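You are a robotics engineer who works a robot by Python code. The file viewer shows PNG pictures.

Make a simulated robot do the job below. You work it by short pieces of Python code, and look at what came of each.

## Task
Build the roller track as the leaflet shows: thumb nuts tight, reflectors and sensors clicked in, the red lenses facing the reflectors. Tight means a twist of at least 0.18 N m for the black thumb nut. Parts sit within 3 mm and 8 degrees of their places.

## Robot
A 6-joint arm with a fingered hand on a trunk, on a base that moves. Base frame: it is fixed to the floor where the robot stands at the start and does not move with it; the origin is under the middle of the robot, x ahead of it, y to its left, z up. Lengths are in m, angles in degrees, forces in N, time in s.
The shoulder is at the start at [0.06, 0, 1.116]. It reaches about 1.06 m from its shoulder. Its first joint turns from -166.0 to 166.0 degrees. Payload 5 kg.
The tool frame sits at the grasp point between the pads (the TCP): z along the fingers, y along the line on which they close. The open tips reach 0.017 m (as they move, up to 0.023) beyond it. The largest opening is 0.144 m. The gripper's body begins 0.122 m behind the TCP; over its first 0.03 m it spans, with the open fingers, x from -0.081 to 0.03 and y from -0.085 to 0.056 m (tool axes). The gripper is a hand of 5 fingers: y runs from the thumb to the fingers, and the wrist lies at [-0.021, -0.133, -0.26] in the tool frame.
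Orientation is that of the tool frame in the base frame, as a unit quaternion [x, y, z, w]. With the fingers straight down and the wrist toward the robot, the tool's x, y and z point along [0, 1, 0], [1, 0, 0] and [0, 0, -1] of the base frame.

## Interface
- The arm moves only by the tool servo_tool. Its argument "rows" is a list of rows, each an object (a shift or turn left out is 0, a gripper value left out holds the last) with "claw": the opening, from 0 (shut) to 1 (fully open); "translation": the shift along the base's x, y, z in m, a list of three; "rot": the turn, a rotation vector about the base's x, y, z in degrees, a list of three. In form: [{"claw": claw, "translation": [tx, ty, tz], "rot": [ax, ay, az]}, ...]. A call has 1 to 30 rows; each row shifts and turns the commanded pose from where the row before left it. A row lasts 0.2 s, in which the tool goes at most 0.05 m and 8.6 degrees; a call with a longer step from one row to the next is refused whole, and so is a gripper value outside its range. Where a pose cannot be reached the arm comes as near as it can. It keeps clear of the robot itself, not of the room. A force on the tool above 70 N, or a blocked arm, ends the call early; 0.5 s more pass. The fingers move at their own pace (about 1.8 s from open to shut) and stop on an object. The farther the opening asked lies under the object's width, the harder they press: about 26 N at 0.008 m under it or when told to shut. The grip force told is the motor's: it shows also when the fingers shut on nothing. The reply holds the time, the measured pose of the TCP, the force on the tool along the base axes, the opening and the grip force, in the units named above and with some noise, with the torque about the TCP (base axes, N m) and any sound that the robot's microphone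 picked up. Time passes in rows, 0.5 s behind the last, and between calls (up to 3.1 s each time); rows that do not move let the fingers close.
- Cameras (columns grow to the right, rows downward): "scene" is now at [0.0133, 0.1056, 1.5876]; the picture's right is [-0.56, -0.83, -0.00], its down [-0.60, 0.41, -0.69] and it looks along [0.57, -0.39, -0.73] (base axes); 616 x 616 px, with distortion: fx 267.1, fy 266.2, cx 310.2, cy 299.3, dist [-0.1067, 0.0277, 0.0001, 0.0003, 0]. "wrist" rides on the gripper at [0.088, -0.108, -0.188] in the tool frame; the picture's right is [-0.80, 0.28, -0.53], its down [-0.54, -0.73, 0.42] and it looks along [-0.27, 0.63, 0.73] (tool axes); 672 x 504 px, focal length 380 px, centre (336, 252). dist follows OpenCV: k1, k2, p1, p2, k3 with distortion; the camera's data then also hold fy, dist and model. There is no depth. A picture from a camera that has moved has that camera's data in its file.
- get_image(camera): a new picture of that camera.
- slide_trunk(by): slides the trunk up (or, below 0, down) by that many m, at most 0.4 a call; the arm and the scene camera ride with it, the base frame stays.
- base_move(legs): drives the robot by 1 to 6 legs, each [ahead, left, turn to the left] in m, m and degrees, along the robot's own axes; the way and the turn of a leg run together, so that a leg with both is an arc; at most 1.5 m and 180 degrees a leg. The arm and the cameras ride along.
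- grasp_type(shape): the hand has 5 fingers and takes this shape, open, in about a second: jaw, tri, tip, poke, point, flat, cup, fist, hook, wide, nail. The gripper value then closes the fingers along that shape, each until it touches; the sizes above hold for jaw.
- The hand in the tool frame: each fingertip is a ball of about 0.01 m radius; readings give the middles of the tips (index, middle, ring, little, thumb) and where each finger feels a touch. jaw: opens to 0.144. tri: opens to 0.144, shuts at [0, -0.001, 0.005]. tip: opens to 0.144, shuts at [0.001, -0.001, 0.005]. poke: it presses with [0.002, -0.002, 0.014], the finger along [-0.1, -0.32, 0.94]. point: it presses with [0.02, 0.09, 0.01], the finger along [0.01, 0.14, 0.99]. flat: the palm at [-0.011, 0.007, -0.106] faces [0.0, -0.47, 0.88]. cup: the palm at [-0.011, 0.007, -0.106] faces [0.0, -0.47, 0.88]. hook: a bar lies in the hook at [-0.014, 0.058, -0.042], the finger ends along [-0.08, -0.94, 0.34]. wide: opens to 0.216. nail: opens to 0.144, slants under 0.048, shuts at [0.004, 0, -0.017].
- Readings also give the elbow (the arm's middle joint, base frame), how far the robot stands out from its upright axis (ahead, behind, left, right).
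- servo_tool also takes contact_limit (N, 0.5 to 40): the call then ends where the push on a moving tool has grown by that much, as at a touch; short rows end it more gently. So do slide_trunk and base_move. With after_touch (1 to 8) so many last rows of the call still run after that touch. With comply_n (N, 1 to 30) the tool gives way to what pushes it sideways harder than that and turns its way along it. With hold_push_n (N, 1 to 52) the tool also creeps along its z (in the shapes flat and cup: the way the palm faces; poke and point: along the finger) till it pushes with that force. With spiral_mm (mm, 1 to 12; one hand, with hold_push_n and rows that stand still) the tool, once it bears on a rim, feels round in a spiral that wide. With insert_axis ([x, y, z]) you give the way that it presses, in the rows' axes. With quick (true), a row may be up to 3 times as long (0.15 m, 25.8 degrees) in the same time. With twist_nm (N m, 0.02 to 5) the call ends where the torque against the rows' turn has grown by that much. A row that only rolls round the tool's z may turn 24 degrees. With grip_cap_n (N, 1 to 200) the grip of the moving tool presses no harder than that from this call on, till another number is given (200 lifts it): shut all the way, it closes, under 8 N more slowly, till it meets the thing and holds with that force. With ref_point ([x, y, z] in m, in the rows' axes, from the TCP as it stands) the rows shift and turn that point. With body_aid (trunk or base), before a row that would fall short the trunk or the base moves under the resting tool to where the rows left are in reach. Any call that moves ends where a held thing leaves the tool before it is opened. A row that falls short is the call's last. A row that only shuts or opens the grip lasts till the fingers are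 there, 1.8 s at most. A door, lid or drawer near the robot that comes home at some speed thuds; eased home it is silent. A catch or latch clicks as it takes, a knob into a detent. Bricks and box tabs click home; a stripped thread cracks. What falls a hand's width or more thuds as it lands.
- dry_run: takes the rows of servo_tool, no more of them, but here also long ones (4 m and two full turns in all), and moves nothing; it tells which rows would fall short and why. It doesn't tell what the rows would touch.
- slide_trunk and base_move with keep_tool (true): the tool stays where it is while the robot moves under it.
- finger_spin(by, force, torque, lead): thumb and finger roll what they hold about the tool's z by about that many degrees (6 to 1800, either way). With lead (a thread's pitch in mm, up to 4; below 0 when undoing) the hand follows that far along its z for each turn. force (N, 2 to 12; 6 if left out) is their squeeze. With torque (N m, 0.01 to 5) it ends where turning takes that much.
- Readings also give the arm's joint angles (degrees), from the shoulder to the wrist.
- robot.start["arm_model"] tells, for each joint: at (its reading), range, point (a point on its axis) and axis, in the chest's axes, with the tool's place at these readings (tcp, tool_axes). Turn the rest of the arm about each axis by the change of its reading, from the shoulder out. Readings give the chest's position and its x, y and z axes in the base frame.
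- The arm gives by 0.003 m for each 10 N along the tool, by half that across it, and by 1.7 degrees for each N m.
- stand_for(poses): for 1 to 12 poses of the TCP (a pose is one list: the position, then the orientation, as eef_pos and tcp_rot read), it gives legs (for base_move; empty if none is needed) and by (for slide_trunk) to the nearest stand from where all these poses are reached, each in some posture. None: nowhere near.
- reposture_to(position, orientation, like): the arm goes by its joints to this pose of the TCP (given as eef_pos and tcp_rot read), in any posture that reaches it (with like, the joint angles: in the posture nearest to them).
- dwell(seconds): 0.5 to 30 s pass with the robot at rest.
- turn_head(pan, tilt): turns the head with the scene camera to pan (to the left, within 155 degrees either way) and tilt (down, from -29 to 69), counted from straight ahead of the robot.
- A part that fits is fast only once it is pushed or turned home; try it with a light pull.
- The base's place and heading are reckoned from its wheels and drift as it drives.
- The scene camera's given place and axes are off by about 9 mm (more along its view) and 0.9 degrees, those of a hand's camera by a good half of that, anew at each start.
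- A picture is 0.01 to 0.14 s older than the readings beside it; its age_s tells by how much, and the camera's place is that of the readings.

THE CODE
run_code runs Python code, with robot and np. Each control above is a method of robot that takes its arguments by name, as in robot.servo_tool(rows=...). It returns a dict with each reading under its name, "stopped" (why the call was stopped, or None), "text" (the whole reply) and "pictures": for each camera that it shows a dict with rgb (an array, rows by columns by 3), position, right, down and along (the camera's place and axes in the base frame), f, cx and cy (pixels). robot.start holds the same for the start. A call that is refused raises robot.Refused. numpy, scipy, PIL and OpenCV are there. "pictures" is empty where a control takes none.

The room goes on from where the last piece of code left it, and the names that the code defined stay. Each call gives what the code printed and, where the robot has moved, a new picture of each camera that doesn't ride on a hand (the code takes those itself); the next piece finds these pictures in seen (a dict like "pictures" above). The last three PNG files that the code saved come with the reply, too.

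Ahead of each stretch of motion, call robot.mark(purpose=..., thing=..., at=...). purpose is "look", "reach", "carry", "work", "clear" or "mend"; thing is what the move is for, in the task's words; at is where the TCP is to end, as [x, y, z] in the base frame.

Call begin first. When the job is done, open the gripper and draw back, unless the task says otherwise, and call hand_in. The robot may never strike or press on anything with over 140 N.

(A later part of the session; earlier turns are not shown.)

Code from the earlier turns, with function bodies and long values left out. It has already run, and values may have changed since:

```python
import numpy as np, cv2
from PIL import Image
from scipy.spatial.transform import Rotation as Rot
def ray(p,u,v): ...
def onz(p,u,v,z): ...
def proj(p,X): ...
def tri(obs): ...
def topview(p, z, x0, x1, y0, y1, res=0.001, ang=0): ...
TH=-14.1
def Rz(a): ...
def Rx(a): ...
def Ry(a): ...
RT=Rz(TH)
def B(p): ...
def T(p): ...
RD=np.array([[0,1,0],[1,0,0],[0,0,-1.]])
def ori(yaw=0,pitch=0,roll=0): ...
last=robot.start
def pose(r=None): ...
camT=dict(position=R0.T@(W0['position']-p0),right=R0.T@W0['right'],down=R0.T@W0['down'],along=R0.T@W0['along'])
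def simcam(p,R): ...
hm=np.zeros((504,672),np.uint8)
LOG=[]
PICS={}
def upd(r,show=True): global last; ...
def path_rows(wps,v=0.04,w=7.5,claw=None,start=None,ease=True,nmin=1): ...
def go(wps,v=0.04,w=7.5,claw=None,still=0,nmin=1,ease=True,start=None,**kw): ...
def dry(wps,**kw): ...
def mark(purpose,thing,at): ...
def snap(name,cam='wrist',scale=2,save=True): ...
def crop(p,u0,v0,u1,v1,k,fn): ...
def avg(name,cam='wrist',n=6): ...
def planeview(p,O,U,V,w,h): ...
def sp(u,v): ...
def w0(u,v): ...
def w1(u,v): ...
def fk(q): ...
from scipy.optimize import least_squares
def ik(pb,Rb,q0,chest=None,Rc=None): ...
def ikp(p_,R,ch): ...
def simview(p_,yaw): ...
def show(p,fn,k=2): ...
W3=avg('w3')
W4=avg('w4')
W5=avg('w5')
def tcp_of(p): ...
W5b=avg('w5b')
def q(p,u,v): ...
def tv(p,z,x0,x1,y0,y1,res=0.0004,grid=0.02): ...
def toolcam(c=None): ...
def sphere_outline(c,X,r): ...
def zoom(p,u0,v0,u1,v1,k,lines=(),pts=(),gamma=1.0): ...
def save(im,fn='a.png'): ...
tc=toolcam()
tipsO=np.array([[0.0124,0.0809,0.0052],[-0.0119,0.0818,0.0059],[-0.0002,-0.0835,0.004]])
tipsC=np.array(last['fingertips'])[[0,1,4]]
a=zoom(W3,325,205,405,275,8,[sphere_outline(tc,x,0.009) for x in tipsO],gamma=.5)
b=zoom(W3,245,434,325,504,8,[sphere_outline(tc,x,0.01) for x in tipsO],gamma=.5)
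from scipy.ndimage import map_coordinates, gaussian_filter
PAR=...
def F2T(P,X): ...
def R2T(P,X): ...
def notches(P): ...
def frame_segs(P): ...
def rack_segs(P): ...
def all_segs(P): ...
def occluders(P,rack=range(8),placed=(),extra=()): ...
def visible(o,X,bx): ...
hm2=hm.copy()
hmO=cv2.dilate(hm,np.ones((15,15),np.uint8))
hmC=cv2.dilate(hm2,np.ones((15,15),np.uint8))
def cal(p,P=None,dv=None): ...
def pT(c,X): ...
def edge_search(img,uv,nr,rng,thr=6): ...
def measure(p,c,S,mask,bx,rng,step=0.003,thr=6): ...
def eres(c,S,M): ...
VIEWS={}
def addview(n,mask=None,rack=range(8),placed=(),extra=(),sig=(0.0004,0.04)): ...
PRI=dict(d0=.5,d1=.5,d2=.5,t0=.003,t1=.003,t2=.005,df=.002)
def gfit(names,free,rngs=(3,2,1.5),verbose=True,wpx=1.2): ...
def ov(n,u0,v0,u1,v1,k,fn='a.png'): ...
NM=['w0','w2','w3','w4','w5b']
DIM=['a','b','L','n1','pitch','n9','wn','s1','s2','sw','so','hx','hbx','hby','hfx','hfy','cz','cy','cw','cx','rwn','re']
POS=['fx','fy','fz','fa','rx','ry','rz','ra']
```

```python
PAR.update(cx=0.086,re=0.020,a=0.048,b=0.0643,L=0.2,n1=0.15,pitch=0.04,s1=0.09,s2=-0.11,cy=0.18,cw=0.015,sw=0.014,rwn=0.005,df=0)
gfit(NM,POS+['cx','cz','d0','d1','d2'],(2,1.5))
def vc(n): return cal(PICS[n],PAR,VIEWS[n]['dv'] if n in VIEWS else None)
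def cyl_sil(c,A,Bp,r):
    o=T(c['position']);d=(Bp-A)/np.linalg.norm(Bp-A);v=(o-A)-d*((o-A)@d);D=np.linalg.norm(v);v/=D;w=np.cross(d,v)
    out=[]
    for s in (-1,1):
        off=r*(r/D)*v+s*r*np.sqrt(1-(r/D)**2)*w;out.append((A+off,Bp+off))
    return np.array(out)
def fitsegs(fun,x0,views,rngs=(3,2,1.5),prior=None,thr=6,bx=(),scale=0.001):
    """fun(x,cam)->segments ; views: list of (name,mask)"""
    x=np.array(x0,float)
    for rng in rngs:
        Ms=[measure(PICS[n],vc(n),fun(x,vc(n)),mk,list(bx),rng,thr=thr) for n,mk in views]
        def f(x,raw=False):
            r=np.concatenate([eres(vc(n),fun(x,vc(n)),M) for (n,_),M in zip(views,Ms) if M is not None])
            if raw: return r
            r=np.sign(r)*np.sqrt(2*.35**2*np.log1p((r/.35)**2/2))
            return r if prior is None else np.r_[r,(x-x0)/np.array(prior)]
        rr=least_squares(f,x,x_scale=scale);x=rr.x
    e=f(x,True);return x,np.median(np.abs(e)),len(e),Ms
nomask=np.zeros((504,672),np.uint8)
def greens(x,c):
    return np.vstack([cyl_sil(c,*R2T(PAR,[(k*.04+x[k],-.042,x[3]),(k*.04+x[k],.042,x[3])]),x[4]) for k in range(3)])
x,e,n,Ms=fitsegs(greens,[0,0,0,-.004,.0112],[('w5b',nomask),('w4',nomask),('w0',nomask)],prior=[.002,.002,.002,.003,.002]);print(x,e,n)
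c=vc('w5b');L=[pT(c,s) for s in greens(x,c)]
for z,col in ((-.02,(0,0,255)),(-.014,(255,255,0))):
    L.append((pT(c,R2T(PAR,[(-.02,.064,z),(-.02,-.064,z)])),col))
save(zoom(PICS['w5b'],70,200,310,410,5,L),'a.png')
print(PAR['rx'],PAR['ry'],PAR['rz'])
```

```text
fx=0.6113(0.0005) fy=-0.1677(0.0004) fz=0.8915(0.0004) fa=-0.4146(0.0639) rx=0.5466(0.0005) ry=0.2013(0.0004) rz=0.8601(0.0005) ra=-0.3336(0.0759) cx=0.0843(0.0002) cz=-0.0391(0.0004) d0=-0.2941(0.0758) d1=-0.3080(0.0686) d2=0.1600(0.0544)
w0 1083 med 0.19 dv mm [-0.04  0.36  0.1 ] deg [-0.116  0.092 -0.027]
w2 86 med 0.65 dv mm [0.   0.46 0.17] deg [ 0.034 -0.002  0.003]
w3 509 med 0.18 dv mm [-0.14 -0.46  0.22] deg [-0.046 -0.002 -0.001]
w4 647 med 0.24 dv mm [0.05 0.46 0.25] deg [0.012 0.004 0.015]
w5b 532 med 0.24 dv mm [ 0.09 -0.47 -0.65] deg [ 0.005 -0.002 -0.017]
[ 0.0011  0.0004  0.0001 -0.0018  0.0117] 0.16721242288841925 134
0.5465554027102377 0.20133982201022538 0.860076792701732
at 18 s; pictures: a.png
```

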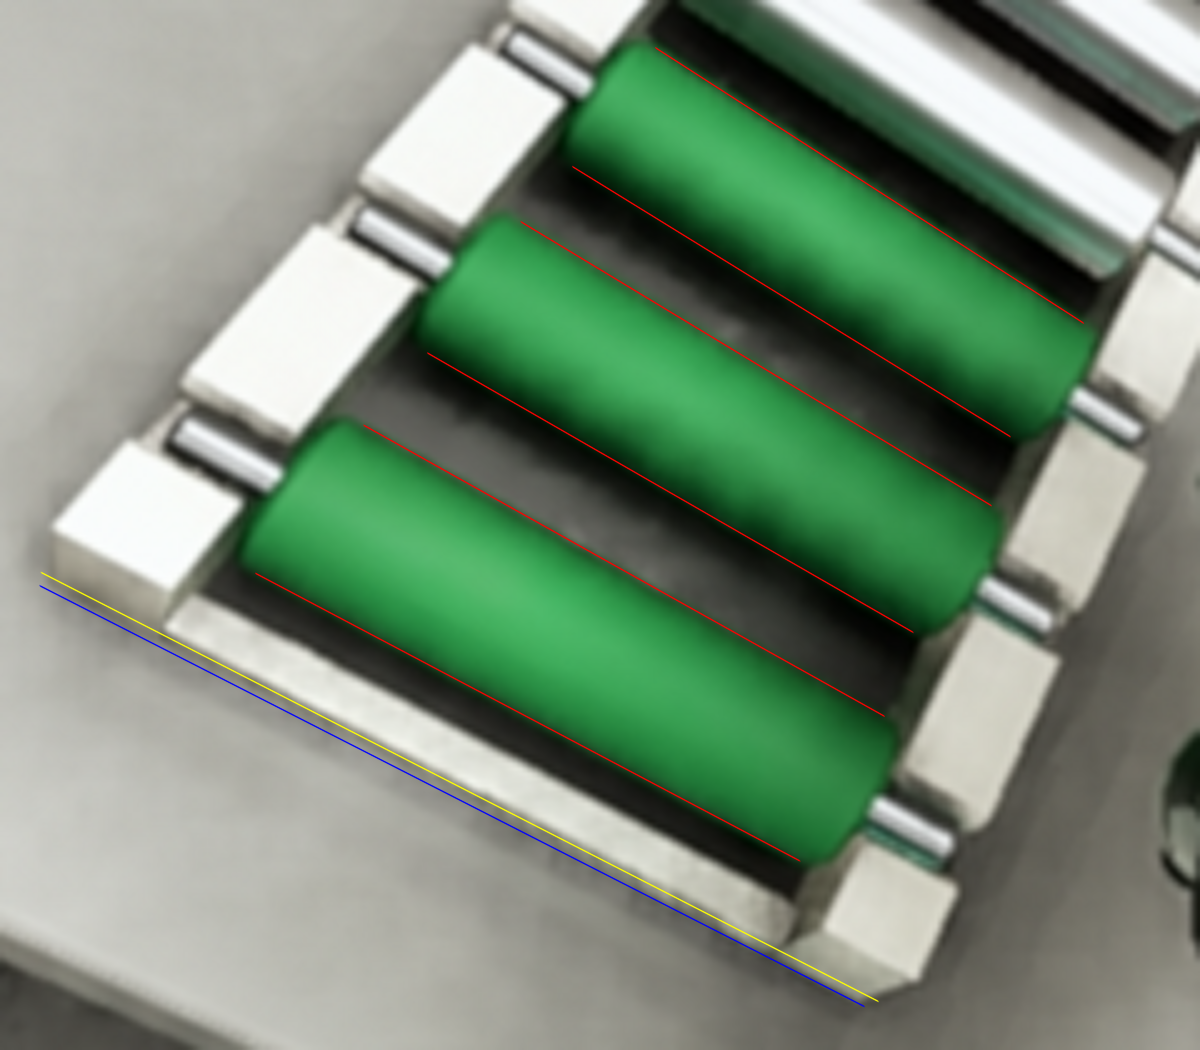

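```python
def fixT():
    # choose t0,t1 so that the fingertips project as observed
    X=np.array([0,0.05,0.005]);tc=toolcam();want=proj(tc,X)[0]+[-.6,-.6]
    r=least_squares(lambda t:proj(cal(tc,dict(PAR,t0=t[0],t1=t[1])),X)[0]-want,[0,0],x_scale=.001);PAR['t0'],PAR['t1']=r.x
for _ in range(2):
    fixT();gfit(NM,POS+['cz','d0','d1','d2'],(2,1.5),verbose=_==1)
print(PAR['t0'],PAR['t1'])
x,e,n,Ms=fitsegs(greens,[0,0,0,-.003,.012],[('w5b',nomask),('w4',nomask),('w0',nomask)],prior=[.002,.002,.002,.001,.0003]);print(x,e,n)
def pose(r=None):
    if r is not None: return np.array(r['eef_pos']),Rot.from_quat(r['tcp_rot']).as_matrix()
    return tcp_of(robot.get_image(camera='wrist')['pictures']['wrist'])
DIFF=[]
def upd(r,show=True):
    global last
    last=r;LOG.append({k:v for k,v in r.items() if k!='pictures'})
    p,R=pose();pr,Rr=pose(r);DIFF.append(R.T@(pr-p))
    if show:
        e=Rot.from_matrix(RT.T@R@RD.T).as_euler('ZYX',degrees=True)
        print(f"t={r['t']} T={T(p)} ypr={np.round(e,2)} F={T(r['contact_force']).round(1)} tq={T(r['torque']).round(2)} w={r['grip_width']} gf={r['grasp_force']} stop={r['stopped']}")
        base=('t:','eef_pos','tcp_rot','contact_force','torque','grip_width','grasp_force','shape','fingertips','joint angles','elbow','trunk travel','robot x','stands out','chest','head pan','joints allow')
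        ex=[l for l in r['text'].split('\n') if not l.startswith(base)]
        if ex: print('   ',' | '.join(ex))
    return r
def tips(): return np.array(last['fingertips'])[[0,1,4]]
g0=R2T(PAR,(x[0],0,x[3]));print('roller',g0)
mark('reach','green roller',g0+[0,0,.011])
go([(g0+[-0.001,-0.015,0.065],ori(PAR['ra'])),(g0+[-0.001,0,0.04],ori(PAR['ra']))],v=0.03,claw=0.245)
print(tips())
W6=avg('w6');show(W6,'a.png')
```

```text
fx=0.6126(0.0005) fy=-0.1687(0.0004) fz=0.8931(0.0004) fa=-0.4407(0.0636) rx=0.5479(0.0005) ry=0.2003(0.0004) rz=0.8616(0.0005) ra=-0.3598(0.0757) cz=-0.0393(0.0004) d0=-0.3026(0.0754) d1=-0.2916(0.0687) d2=0.1833(0.0542)
w0 1083 med 0.19 dv mm [-0.3   0.14  0.12] deg [-0.119  0.1   -0.024]
w2 85 med 0.48 dv mm [0.11 0.42 0.18] deg [ 0.032 -0.011  0.001]
w3 511 med 0.19 dv mm [-0.26 -0.45  0.22] deg [-0.045  0.005 -0.001]
w4 643 med 0.25 dv mm [0.02 0.49 0.24] deg [0.012 0.006 0.015]
w5b 529 med 0.24 dv mm [ 0.13 -0.46 -0.65] deg [ 0.005 -0.003 -0.015]
0.0019437051337431862 -0.0010886963674608648
[ 0.0015  0.0008  0.0007 -0.0027  0.0117] 0.1310245117164558 134
roller [0.5494 0.2003 0.859 ]
t=20.0 T=[0.5495 0.2001 0.9007] ypr=[ 0.   -0.02  0.32] F=[0.3 0.6 0.1] tq=[ 0.   -0.01  0.03] w=0.0366 gf=0.0 stop=None
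[[ 0.0116  0.0278  0.0054]
 [-0.0134  0.0281  0.0051]
 [ 0.0003 -0.0292  0.0036]]
at 20 s; pictures: scene, a.png
```

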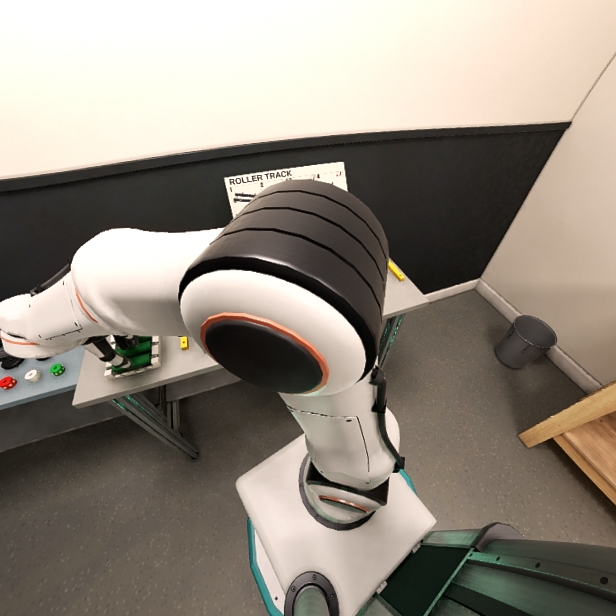

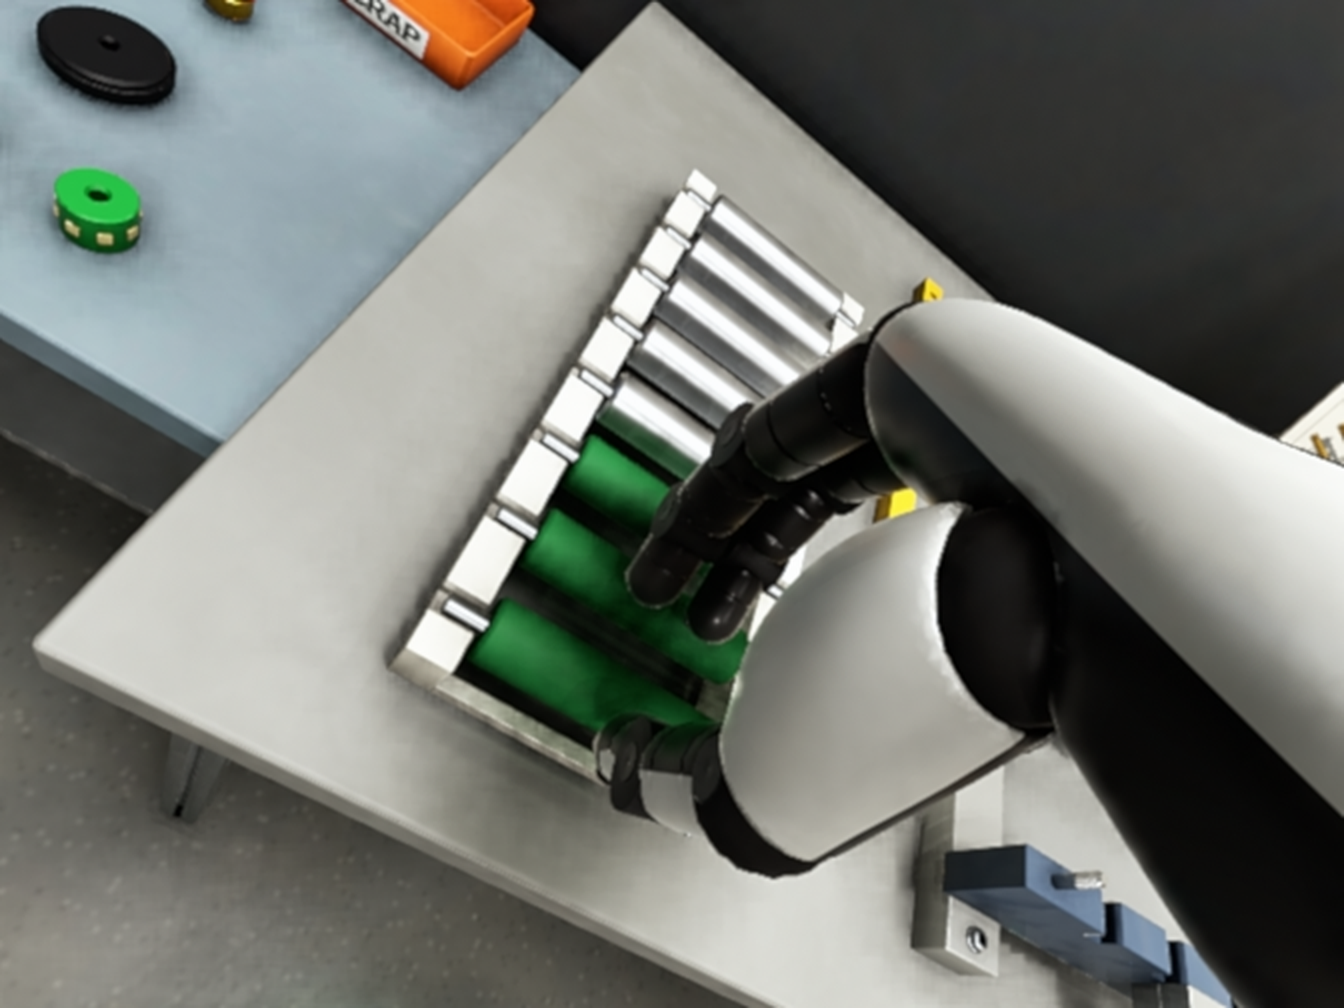

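```python
addview('w6');NM.append('w6');gfit(NM,POS+['cz','d0','d1','d2'],(2,1.5));fixT()
x,e,n,Ms=fitsegs(greens,[0,0,0,-.003,.012],[('w5b',nomask),('w4',nomask),('w6',hmC)],prior=[.002,.002,.002,.001,.0003]);print(x,e,n)
g0=R2T(PAR,(x[0],0,x[3]));print(g0)
go([(g0+[-0.002,0,0.026],ori(PAR['ra']))],v=0.006,claw=0.215)
print(tips())
W7=avg('w7');save(zoom(W7,190,230,420,430,5,gamma=.7))
```

```text
fx=0.6126(0.0004) fy=-0.1681(0.0004) fz=0.8930(0.0004) fa=-0.4744(0.0536) rx=0.5484(0.0004) ry=0.2014(0.0004) rz=0.8613(0.0005) ra=-0.3816(0.0673) cz=-0.0392(0.0003) d0=-0.2954(0.0715) d1=-0.3392(0.0635) d2=0.2410(0.0465)
w0 1083 med 0.19 dv mm [-0.19  0.49  0.23] deg [-0.152  0.095 -0.015]
w2 85 med 0.44 dv mm [0.06 0.47 0.18] deg [ 0.035 -0.007  0.002]
w3 508 med 0.2 dv mm [-0.25 -0.28  0.15] deg [-0.042  0.007  0.003]
w4 646 med 0.27 dv mm [0.05 0.69 0.34] deg [0.02  0.003 0.028]
w5b 537 med 0.31 dv mm [ 0.21  0.12 -0.4 ] deg [ 0.01  -0.011 -0.   ]
w6 260 med 0.39 dv mm [-0.07 -1.01 -0.27] deg [-0.016  0.005 -0.033]
[ 0.0012  0.0006  0.0005 -0.0024  0.0118] 0.1514386983180706 99
[0.5496 0.2014 0.8589]
t=21.3 T=[0.5479 0.1996 0.8854] ypr=[-0.35 -0.12  0.17] F=[-0.1  0.5  1.2] tq=[ 0.01 -0.05 -0.01] w=0.0284 gf=0.0 stop=None
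    touch: [[0.011, 0.0316, 0.0131], [-0.0184, 0.0314, 0.0127], -, -, -]
[[ 0.0126  0.0249  0.0058]
 [-0.0129  0.0238  0.0053]
 [ 0.     -0.027   0.0048]]
at 21 s; pictures: scene, a.png
```

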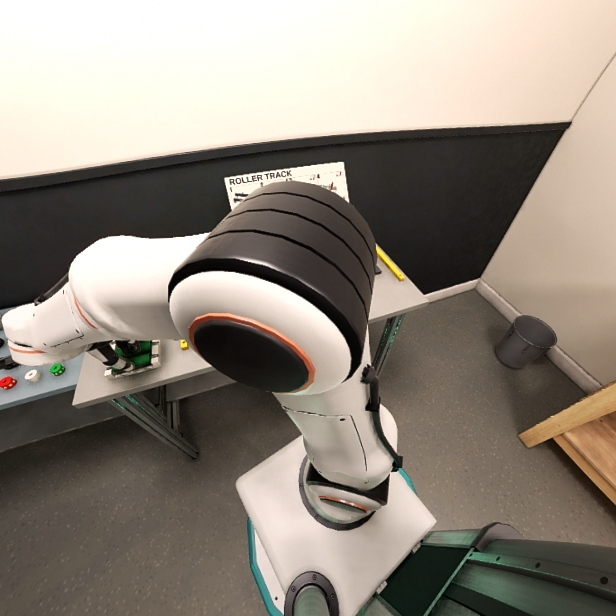

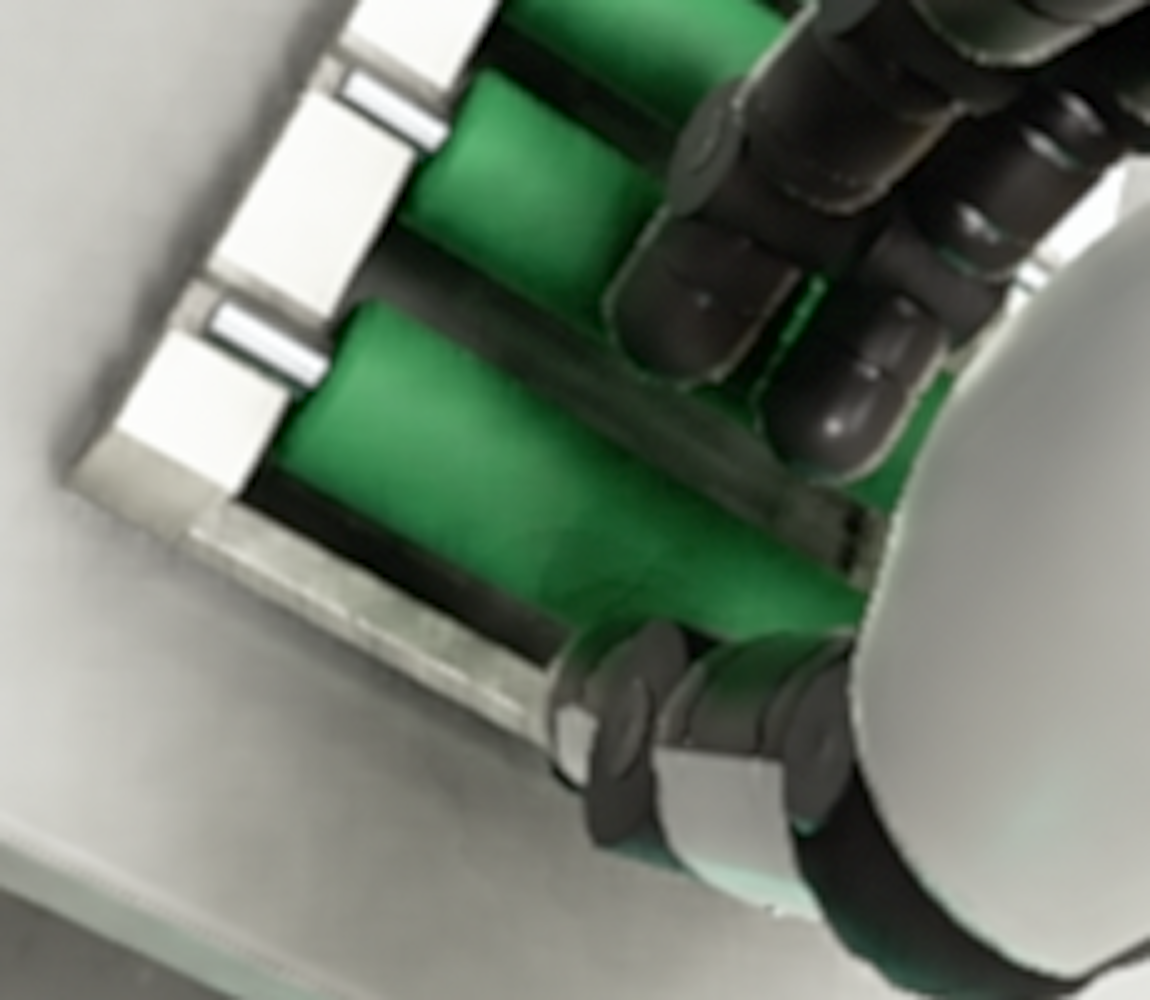

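```python
PAR['t2']=-0.0053;fixT()
for k,d in zip(('fx','fy','fz','rx','ry','rz'),(-.0024,.002,.0042)*2): PAR[k]+=d
addview('w7');NM.append('w7');gfit(NM,POS+['cz','d0','d1','d2'],(2,1.5));fixT()
x,e,n,Ms=fitsegs(greens,[0,0,0,-.003,.012],[('w5b',nomask),('w4',nomask),('w6',hmC)],prior=[.002,.002,.002,.001,.0003]);print(x,e,n)
g0=R2T(PAR,(x[0],0,x[3]));print(g0)
mark('reach','green roller',g0+[0,0,.0125])
go([(g0+[-0.0015,0,0.0125],ori(PAR['ra']))],v=0.003,claw=0.18,contact_limit=4)
print(tips())
W8=avg('w8');save(zoom(W8,190,230,420,430,5,gamma=.7))
```

```text
fx=0.6094(0.0004) fy=-0.1664(0.0004) fz=0.8969(0.0003) fa=-0.5081(0.0494) rx=0.5455(0.0004) ry=0.2033(0.0004) rz=0.8652(0.0005) ra=-0.4564(0.0596) cz=-0.0393(0.0003) d0=-0.3031(0.0684) d1=-0.3547(0.0570) d2=0.2739(0.0431)
w0 1079 med 0.2 dv mm [0.29 1.42 0.37] deg [-0.164  0.104 -0.022]
w2 85 med 0.44 dv mm [0.02 0.39 0.16] deg [ 0.03  -0.004  0.001]
w3 510 med 0.21 dv mm [-0.24 -0.32  0.17] deg [-0.046  0.006 -0.001]
w4 639 med 0.25 dv mm [0.14 0.66 0.37] deg [ 0.016 -0.001  0.023]
w5b 538 med 0.36 dv mm [ 0.36  0.22 -0.28] deg [ 0.006 -0.015 -0.002]
w6 290 med 0.34 dv mm [ 0.05 -1.1  -0.24] deg [-0.026  0.004 -0.011]
w7 270 med 0.29 dv mm [-0.33  0.13 -0.2 ] deg [ 0.028  0.006 -0.01 ]
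[ 0.0013  0.0007  0.0006 -0.0025  0.0118] 0.11998175265541444 99
[0.5468 0.2033 0.8627]
t=22.6 T=[0.5465 0.2028 0.8836] ypr=[-0.71 -0.34 -0.16] F=[-3.1 -0.1  3.7] tq=[-0.01 -0.14  0.01] w=0.0261 gf=0.0 stop=stopped in row 4: the force on the tool changed by as much as was asked; the commanded pose now lies on the row's line, as far along as the tool got
    touch: [-, [-0.0122, 0.0326, 0.01], -, -, -] | stopped in row 4: the force on the tool changed by as much as was asked; the commanded pose now lies on the row's line, as far along as the tool got
[[ 0.0123  0.0224  0.0057]
 [-0.0121  0.022   0.0063]
 [ 0.0002 -0.0245  0.0042]]
at 23 s; pictures: scene, a.png
```

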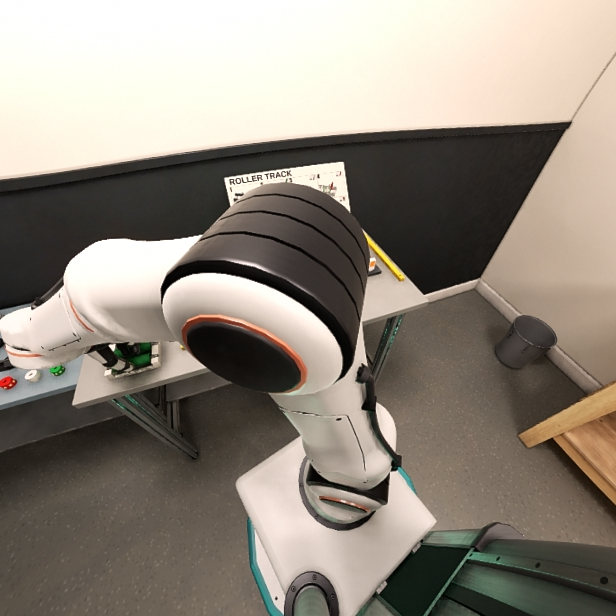

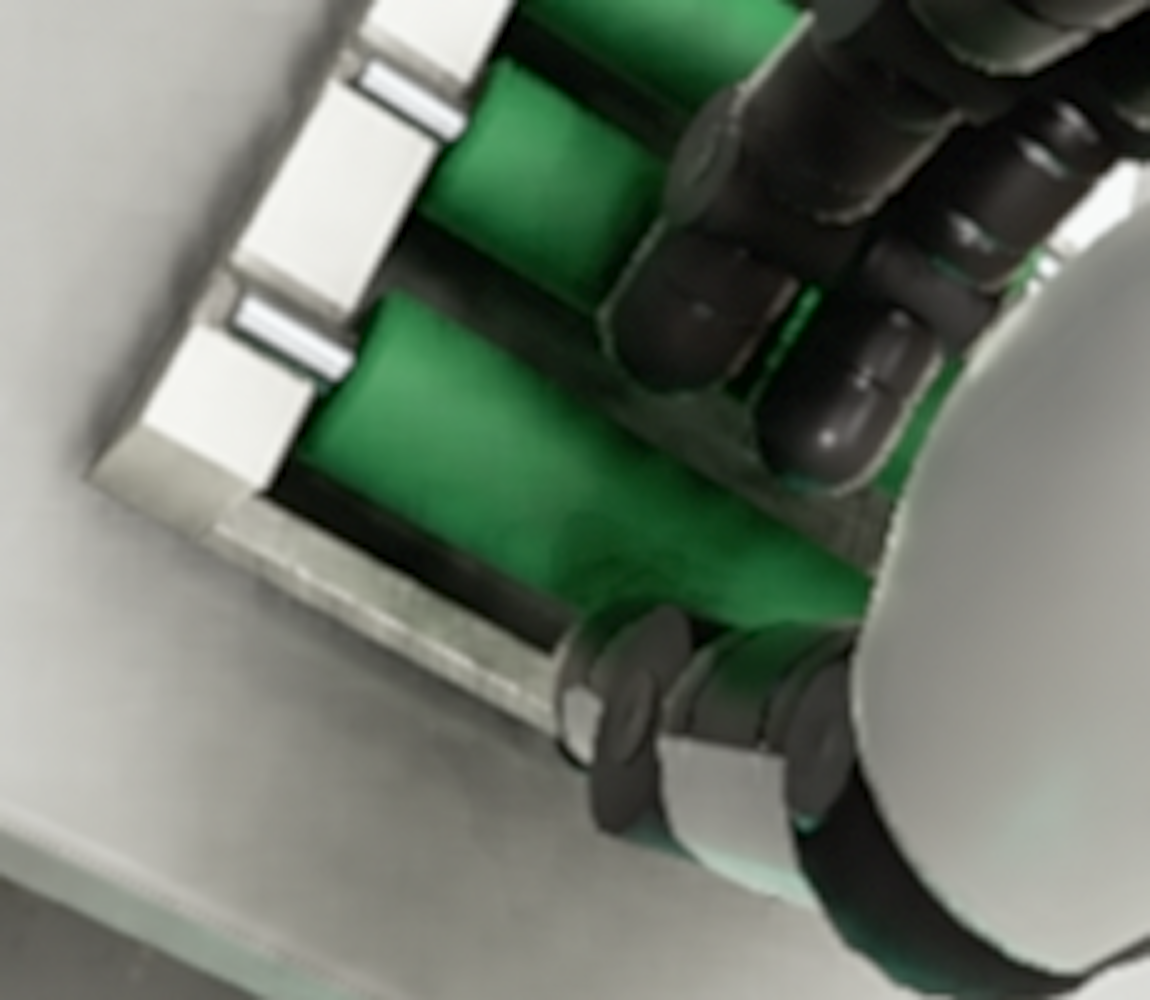

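```python
def at_tool(X,R,off):
    """TCP (table) so that table point X lies at tool offset off"""
    return np.array(X)-T(R@np.array(off,float))
Rg=ori(PAR['ra'],-10);pg=at_tool(g0,Rg,(0,0.0012,0.0118))
p,R=pose();print(T(p),pg)
mid=(T(p)+pg)/2+[-0.0008,0,0.001]
mark('reach','green roller',pg)
go([(mid,ori(PAR['ra'],-6)),(pg,Rg)],v=0.002,w=3,contact_limit=4)
print(tips())
W9=avg('w9');save(zoom(W9,190,230,420,430,5,gamma=.7))
```

```text
[0.5465 0.2029 0.8836] [0.5435 0.2033 0.8741]
t=24.6 T=[0.5433 0.2025 0.8737] ypr=[ -0.79 -10.12   0.3 ] F=[-3.7 -0.   4.2] tq=[-0.03 -0.15 -0.03] w=0.0268 gf=0.0 stop=None
    touch: [-, [-0.0124, 0.034, 0.0086], -, -, -]
[[ 0.0123  0.0224  0.0057]
 [-0.0119  0.0213  0.005 ]
 [ 0.0002 -0.0245  0.0042]]
at 25 s; pictures: scene, a.png
```

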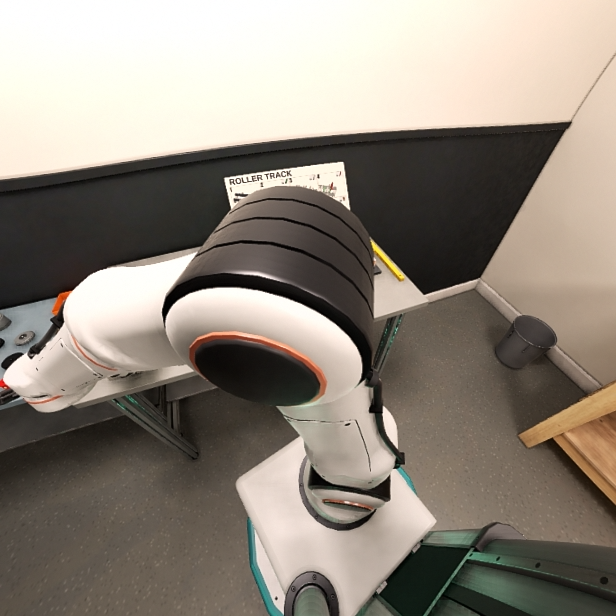

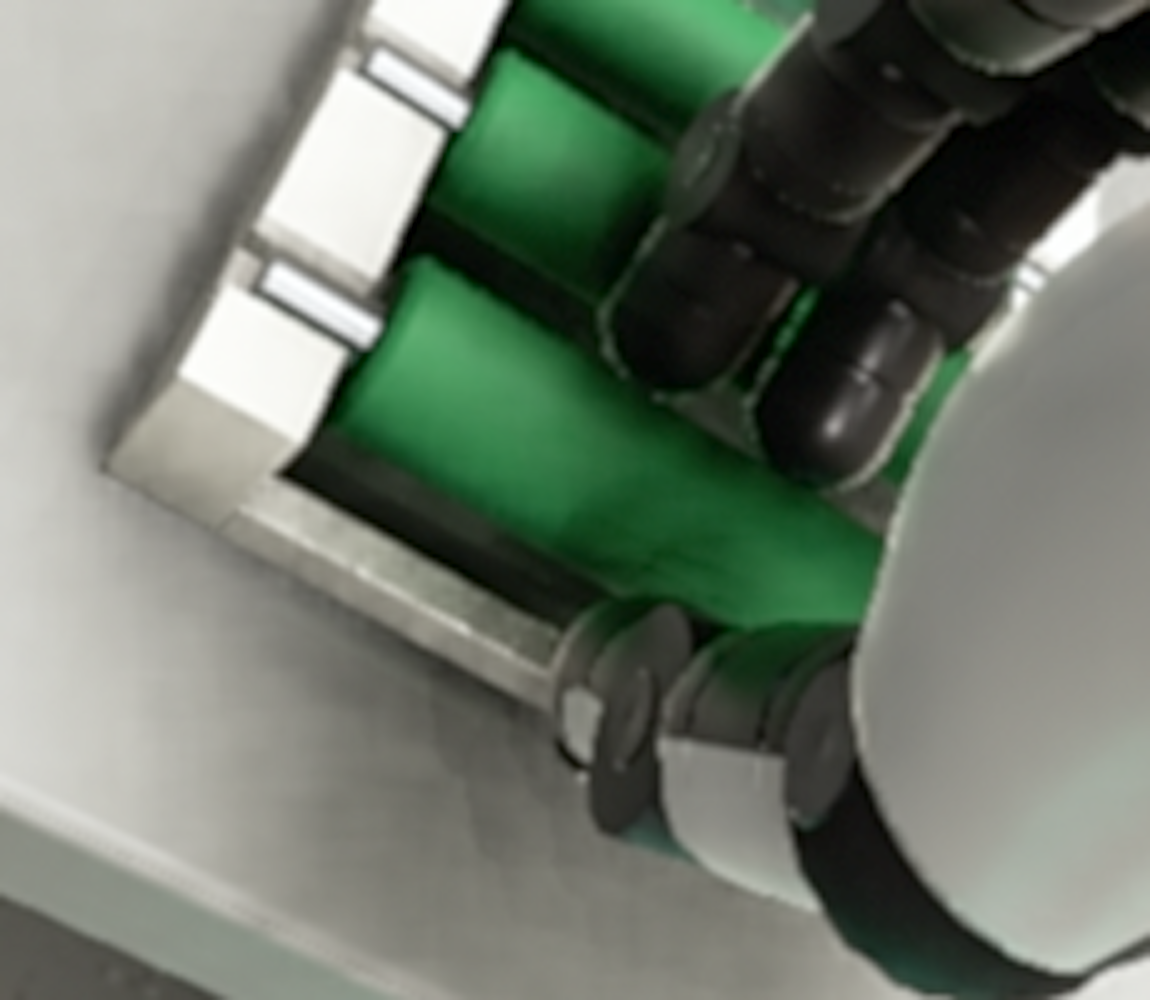

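```python
def grip(claw,cap=None,n=1,**kw):
    if cap is not None: kw['grip_cap_n']=cap
    return upd(robot.servo_tool(rows=[dict(claw=float(claw))]+[dict(translation=[0,0,0]) for _ in range(n-1)],**kw))
mark('reach','green roller',pg)
grip(0,10)
print(tips())
W10=avg('w10');save(zoom(W10,190,230,420,430,5,gamma=.7))
```

```text
t=25.9 T=[0.5447 0.2027 0.8731] ypr=[ -0.64 -10.05   0.23] F=[1.7 0.6 1.5] tq=[-0.02 -0.03  0.02] w=0.0212 gf=9.7 stop=None
    mean force: [-0.54, 0.3, 3.3] | touch: [[0.012, 0.0119, 0.0075], [-0.0129, 0.0159, 0.007], -, -, [-0.0003, -0.0112, 0.0063]]
[[ 0.0122  0.0203  0.005 ]
 [-0.0125  0.0182  0.0056]
 [-0.0003 -0.0202  0.003 ]]
at 26 s; pictures: scene, a.png
```

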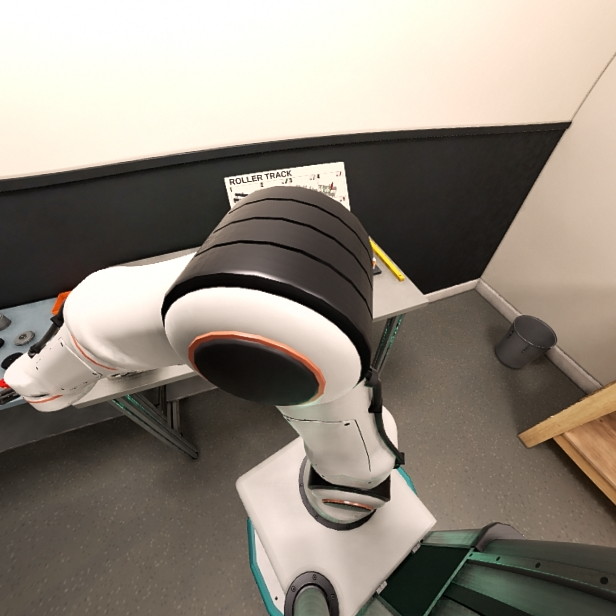

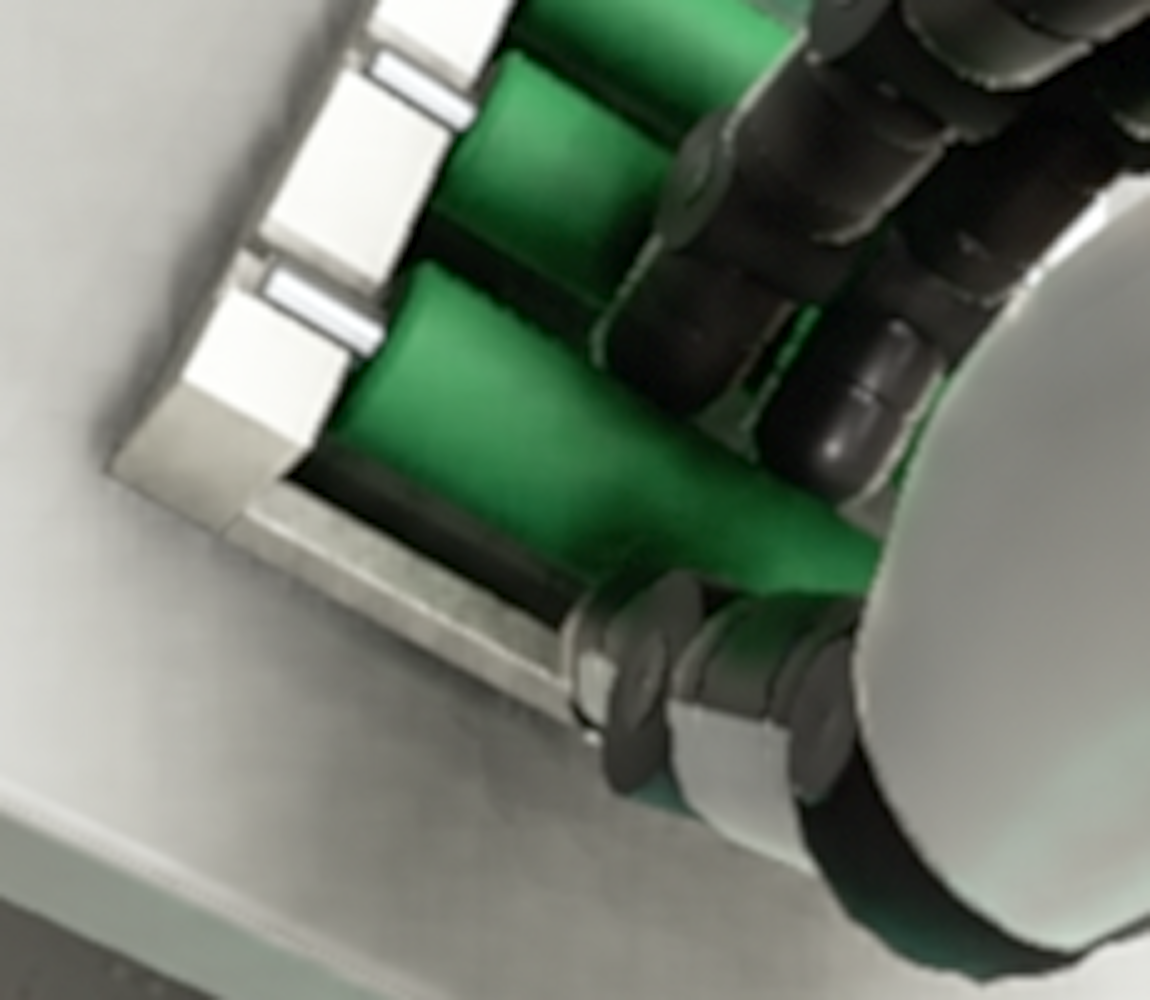

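```python
p,R=pose();p=T(p)
mark('carry','green roller',p+[0,0,0.06])
go([(p+[0,0,0.012],None),(p+[0,-0.002,0.06],None)],v=0.012)
print(tips())
W11=avg('w11');save(zoom(W11,150,200,450,450,4,gamma=.7))
```

```text
t=27.7 T=[0.5438 0.2019 0.9311] ypr=[-0.6  -9.86  0.25] F=[ 0.4 -0.1 -1.5] tq=[-0.    0.02  0.01] w=0.0215 gf=9.9 stop=None
    touch: [[0.0112, 0.0107, 0.0073], [-0.0129, 0.0106, 0.0066], -, -, [0.0002, -0.0104, 0.0064]]
[[ 0.0122  0.0203  0.005 ]
 [-0.0125  0.0182  0.0056]
 [-0.0003 -0.0202  0.003 ]]
at 28 s; pictures: scene, a.png
```

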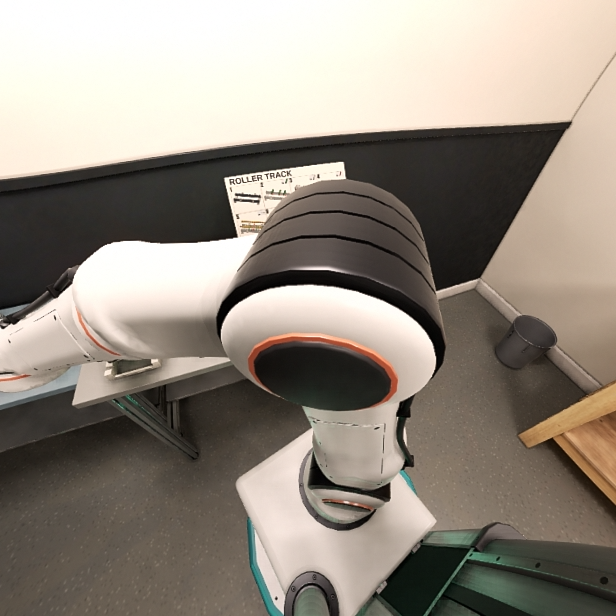

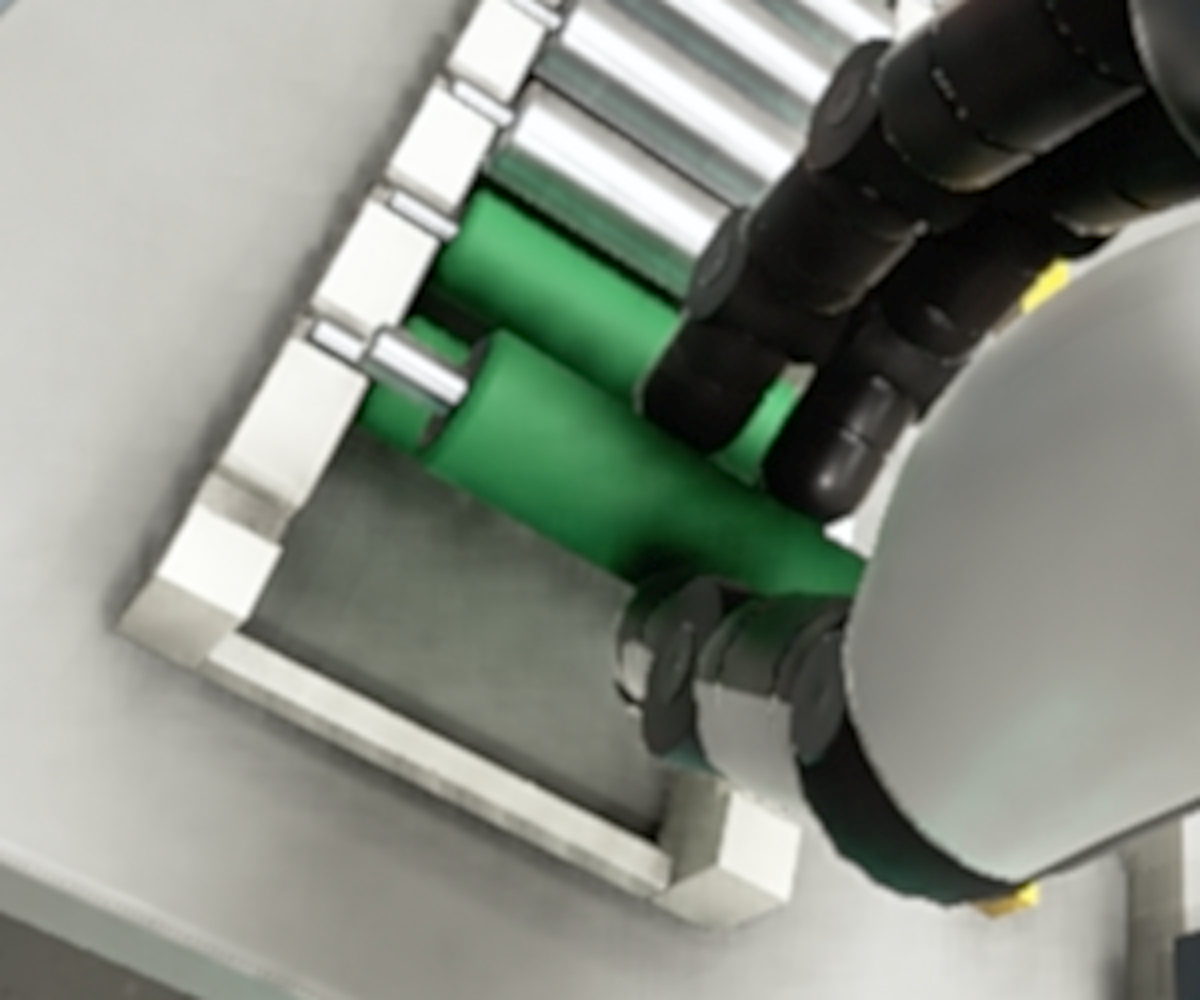

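```python
def slot(k,dz=0): return F2T(PAR,(0,notches(PAR)[k],-0.003+dz))
OFF=np.array([0,0,0.0112])
Rp=ori(PAR['fa']-90,-10);hov=at_tool(slot(2,0.032),Rp,OFF)
wps=[([0.565,0.12,0.965],ori(-25,-10)),([0.605,-0.04,0.965],ori(-75,-10)),(hov,Rp)]
r=robot.dry_run(rows=path_rows(wps));print(r['text'])
if 'would fall short' not in r['text']:
    mark('carry','green roller',at_tool(slot(2),Rp,OFF))
    go(wps);print(tips(),last['joint angles'])
    W12=avg('w12');show(W12,'a.png')
```

```text
every row is in reach
fingertips at the last pose, as now bent (base frame): [[0.575, -0.263, 0.935], [0.55, -0.257, 0.935], [0.54, -0.21, 1.027], [0.523, -0.205, 1.034], [0.573, -0.222, 0.93]]
t=31.6 T=[ 0.6083 -0.0966  0.9371] ypr=[-90.22  -9.92  -0.1 ] F=[-0.7  0.  -0.8] tq=[ 0.03 -0.   -0.01] w=0.0215 gf=10.2 stop=None
    touch: [[0.0112, 0.0112, 0.0071], [-0.0126, 0.0104, 0.007], -, -, [0.0007, -0.0113, 0.0065]]
[[ 0.0122  0.0203  0.005 ]
 [-0.0125  0.0182  0.0056]
 [-0.0003 -0.0202  0.003 ]] [-17.5, 14.7, 0.0, 100.2, -76.3, 114.6, 91.5]
at 32 s; pictures: scene, a.png
```

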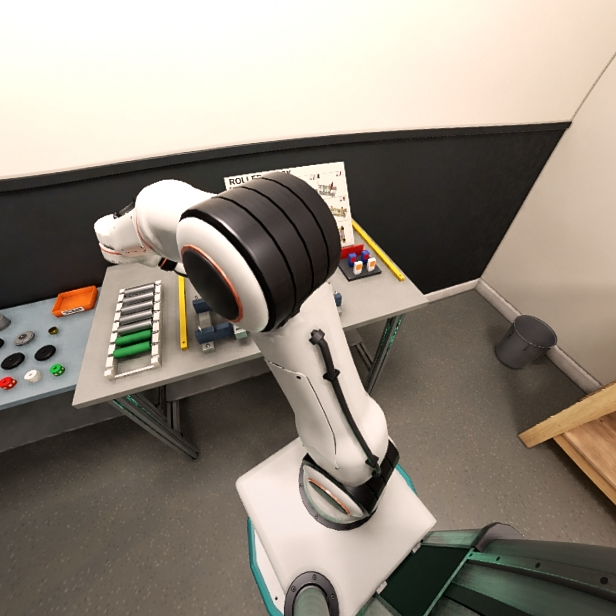

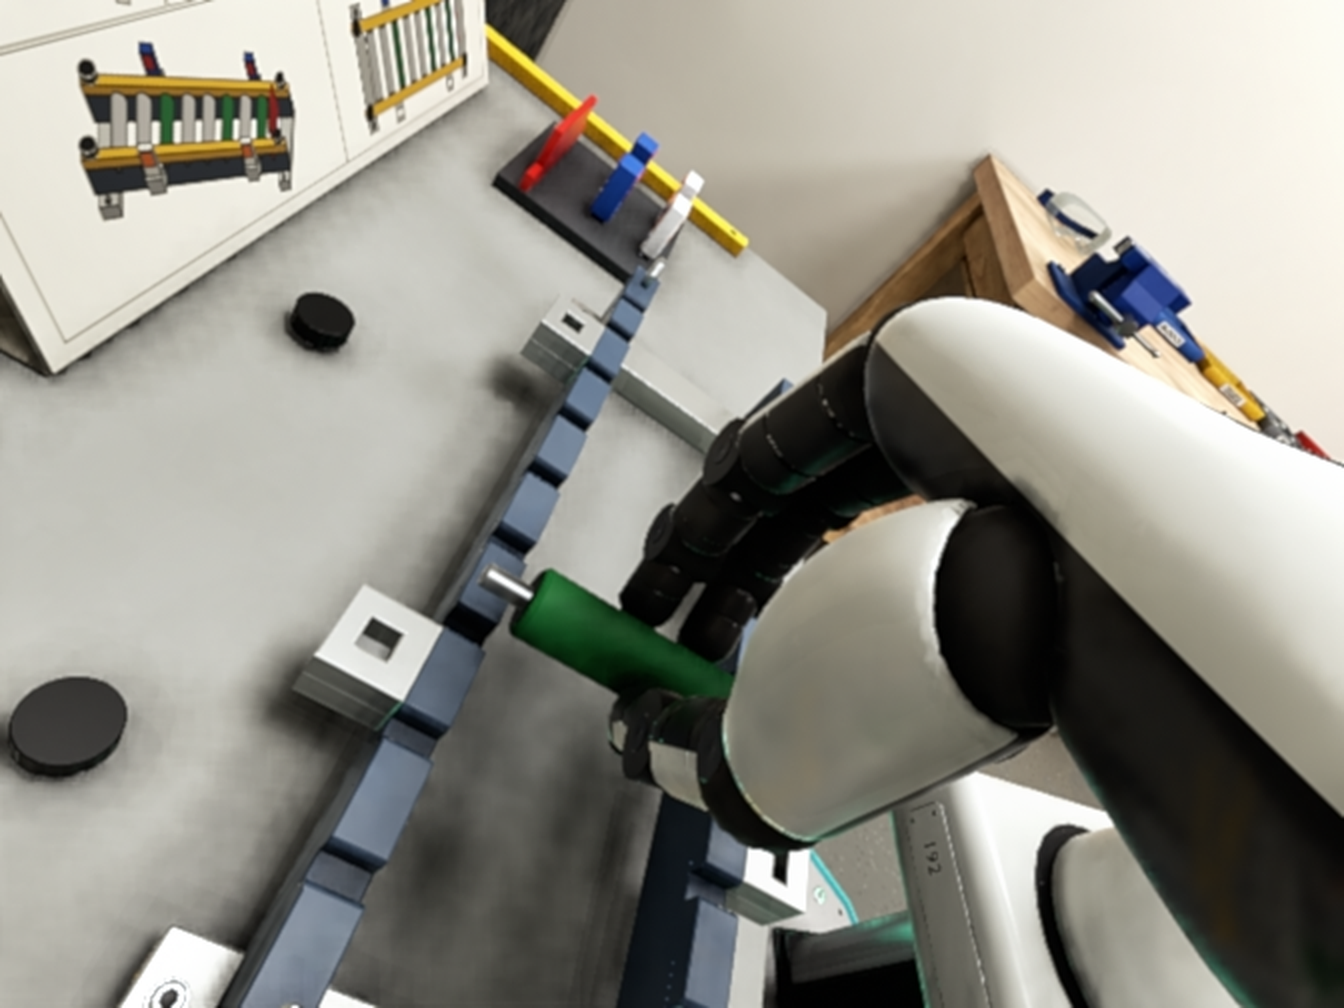

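```python
hmG=np.zeros((504,672),np.uint8)
cv2.fillPoly(hmG,[np.array([(310,300),(330,252),(360,210),(432,170),(442,155),(468,149),(500,154),(672,232),(672,504),(612,504),(550,410),(525,370),(400,425),(365,420),(345,402),(312,385),(303,355)],np.int32)],1)
hmR=hmG.copy();cv2.fillPoly(hmR,[np.array([(238,285),(245,278),(278,282),(370,335),(340,365),(254,318)],np.int32)],1)
hmG=cv2.dilate(hmG,np.ones((11,11),np.uint8));hmR=cv2.dilate(hmR,np.ones((11,11),np.uint8))
addview('w10',hmG);addview('w11',hmR,rack=range(1,8));addview('w12',hmR,rack=range(1,8))
NM=['w0','w2','w3','w4','w5b','w6','w7','w10','w11','w12']
PRI.update(t0=.004,t1=.004,t2=.008)
print({k:round(PAR[k],4) for k in('t0','t1','t2','d0','d1','d2')})
gfit(NM,POS+['d0','d1','d2'],(4,3))
gfit(NM,POS+['cz','d0','d1','d2','t0','t1','t2'],(3,2,1.5))
tc=toolcam();X=np.array([0,0.05,0.005]);print('tip shift px',proj(cal(tc),X)-proj(tc,X), cal(tc)['position'])
ov('w12',40,110,440,504,3,'a.png')
```

```text
{'t0': np.float64(0.0019), 't1': np.float64(-0.0013), 't2': -0.0053, 'd0': np.float64(-0.3031), 'd1': np.float64(-0.3547), 'd2': np.float64(0.2739)}
fx=0.6083(0.0003) fy=-0.1673(0.0003) fz=0.8968(0.0003) fa=-0.6057(0.0428) rx=0.5457(0.0003) ry=0.2030(0.0002) rz=0.8643(0.0004) ra=-0.6116(0.0477) d0=-0.5571(0.0473) d1=-0.3357(0.0419) d2=0.2727(0.0378)
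w0 1034 med 0.17 dv mm [-0.38  1.68  0.71] deg [-0.064  0.002 -0.014]
w2 88 med 0.53 dv mm [-0.14  0.33  0.13] deg [0.025 0.006 0.003]
w3 522 med 0.21 dv mm [-0.41 -0.34  0.46] deg [-0.037  0.001  0.01 ]
w4 635 med 0.25 dv mm [0.06 0.66 0.7 ] deg [ 0.037 -0.028  0.036]
w5b 523 med 0.38 dv mm [ 0.71  0.48 -0.26] deg [ 0.014 -0.016  0.014]
w6 294 med 0.37 dv mm [ 0.28 -0.81 -0.2 ] deg [-0.019 -0.005  0.002]
w7 275 med 0.31 dv mm [-0.12  0.44 -0.18] deg [ 0.03   0.003 -0.001]
w10 257 med 0.3 dv mm [-0.3  -0.25 -0.18] deg [-0.004  0.017 -0.013]
w11 339 med 0.31 dv mm [-0.02 -1.33 -0.09] deg [-0.039 -0.007 -0.052]
w12 237 med 0.69 dv mm [-0.05  0.79 -0.38] deg [ 0.032 -0.009 -0.007]
fx=0.6080(0.0004) fy=-0.1675(0.0004) fz=0.9000(0.0023) fa=-0.5274(0.0470) rx=0.5446(0.0005) ry=0.2027(0.0004) rz=0.8677(0.0023) ra=-0.5022(0.0543) cz=-0.0397(0.0002) d0=-0.3693(0.0587) d1=-0.3777(0.0490) d2=0.2900(0.0400) t0=0.0042(0.0013) t1=-0.0013(0.0013) t2=-0.0081(0.0016)
w0 1077 med 0.18 dv mm [0.02 1.85 0.4 ] deg [-0.157  0.079 -0.003]
w2 85 med 0.42 dv mm [-0.    0.39  0.16] deg [ 0.03  -0.003  0.002]
w3 509 med 0.22 dv mm [-0.23 -0.25  0.17] deg [-0.041  0.005  0.005]
w4 637 med 0.26 dv mm [0.13 0.75 0.45] deg [ 0.019 -0.005  0.036]
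w5b 541 med 0.39 dv mm [ 0.4   0.52 -0.11] deg [ 0.017 -0.02   0.009]
w6 291 med 0.32 dv mm [ 0.15 -0.67 -0.27] deg [-0.009  0.001  0.001]
w7 270 med 0.29 dv mm [-0.28  0.59 -0.22] deg [0.042 0.006 0.001]
w10 256 med 0.27 dv mm [-0.19 -0.13 -0.2 ] deg [ 0.007  0.023 -0.01 ]
w11 346 med 0.29 dv mm [ 0.03 -1.24  0.02] deg [-0.049 -0.003 -0.039]
w12 198 med 0.44 dv mm [-0.01 -0.   -0.01] deg [-0.005 -0.004 -0.014]
tip shift px [[-3.6925 -1.3437]] [ 0.0876 -0.1109 -0.1977]
at 32 s; pictures: a.png
```

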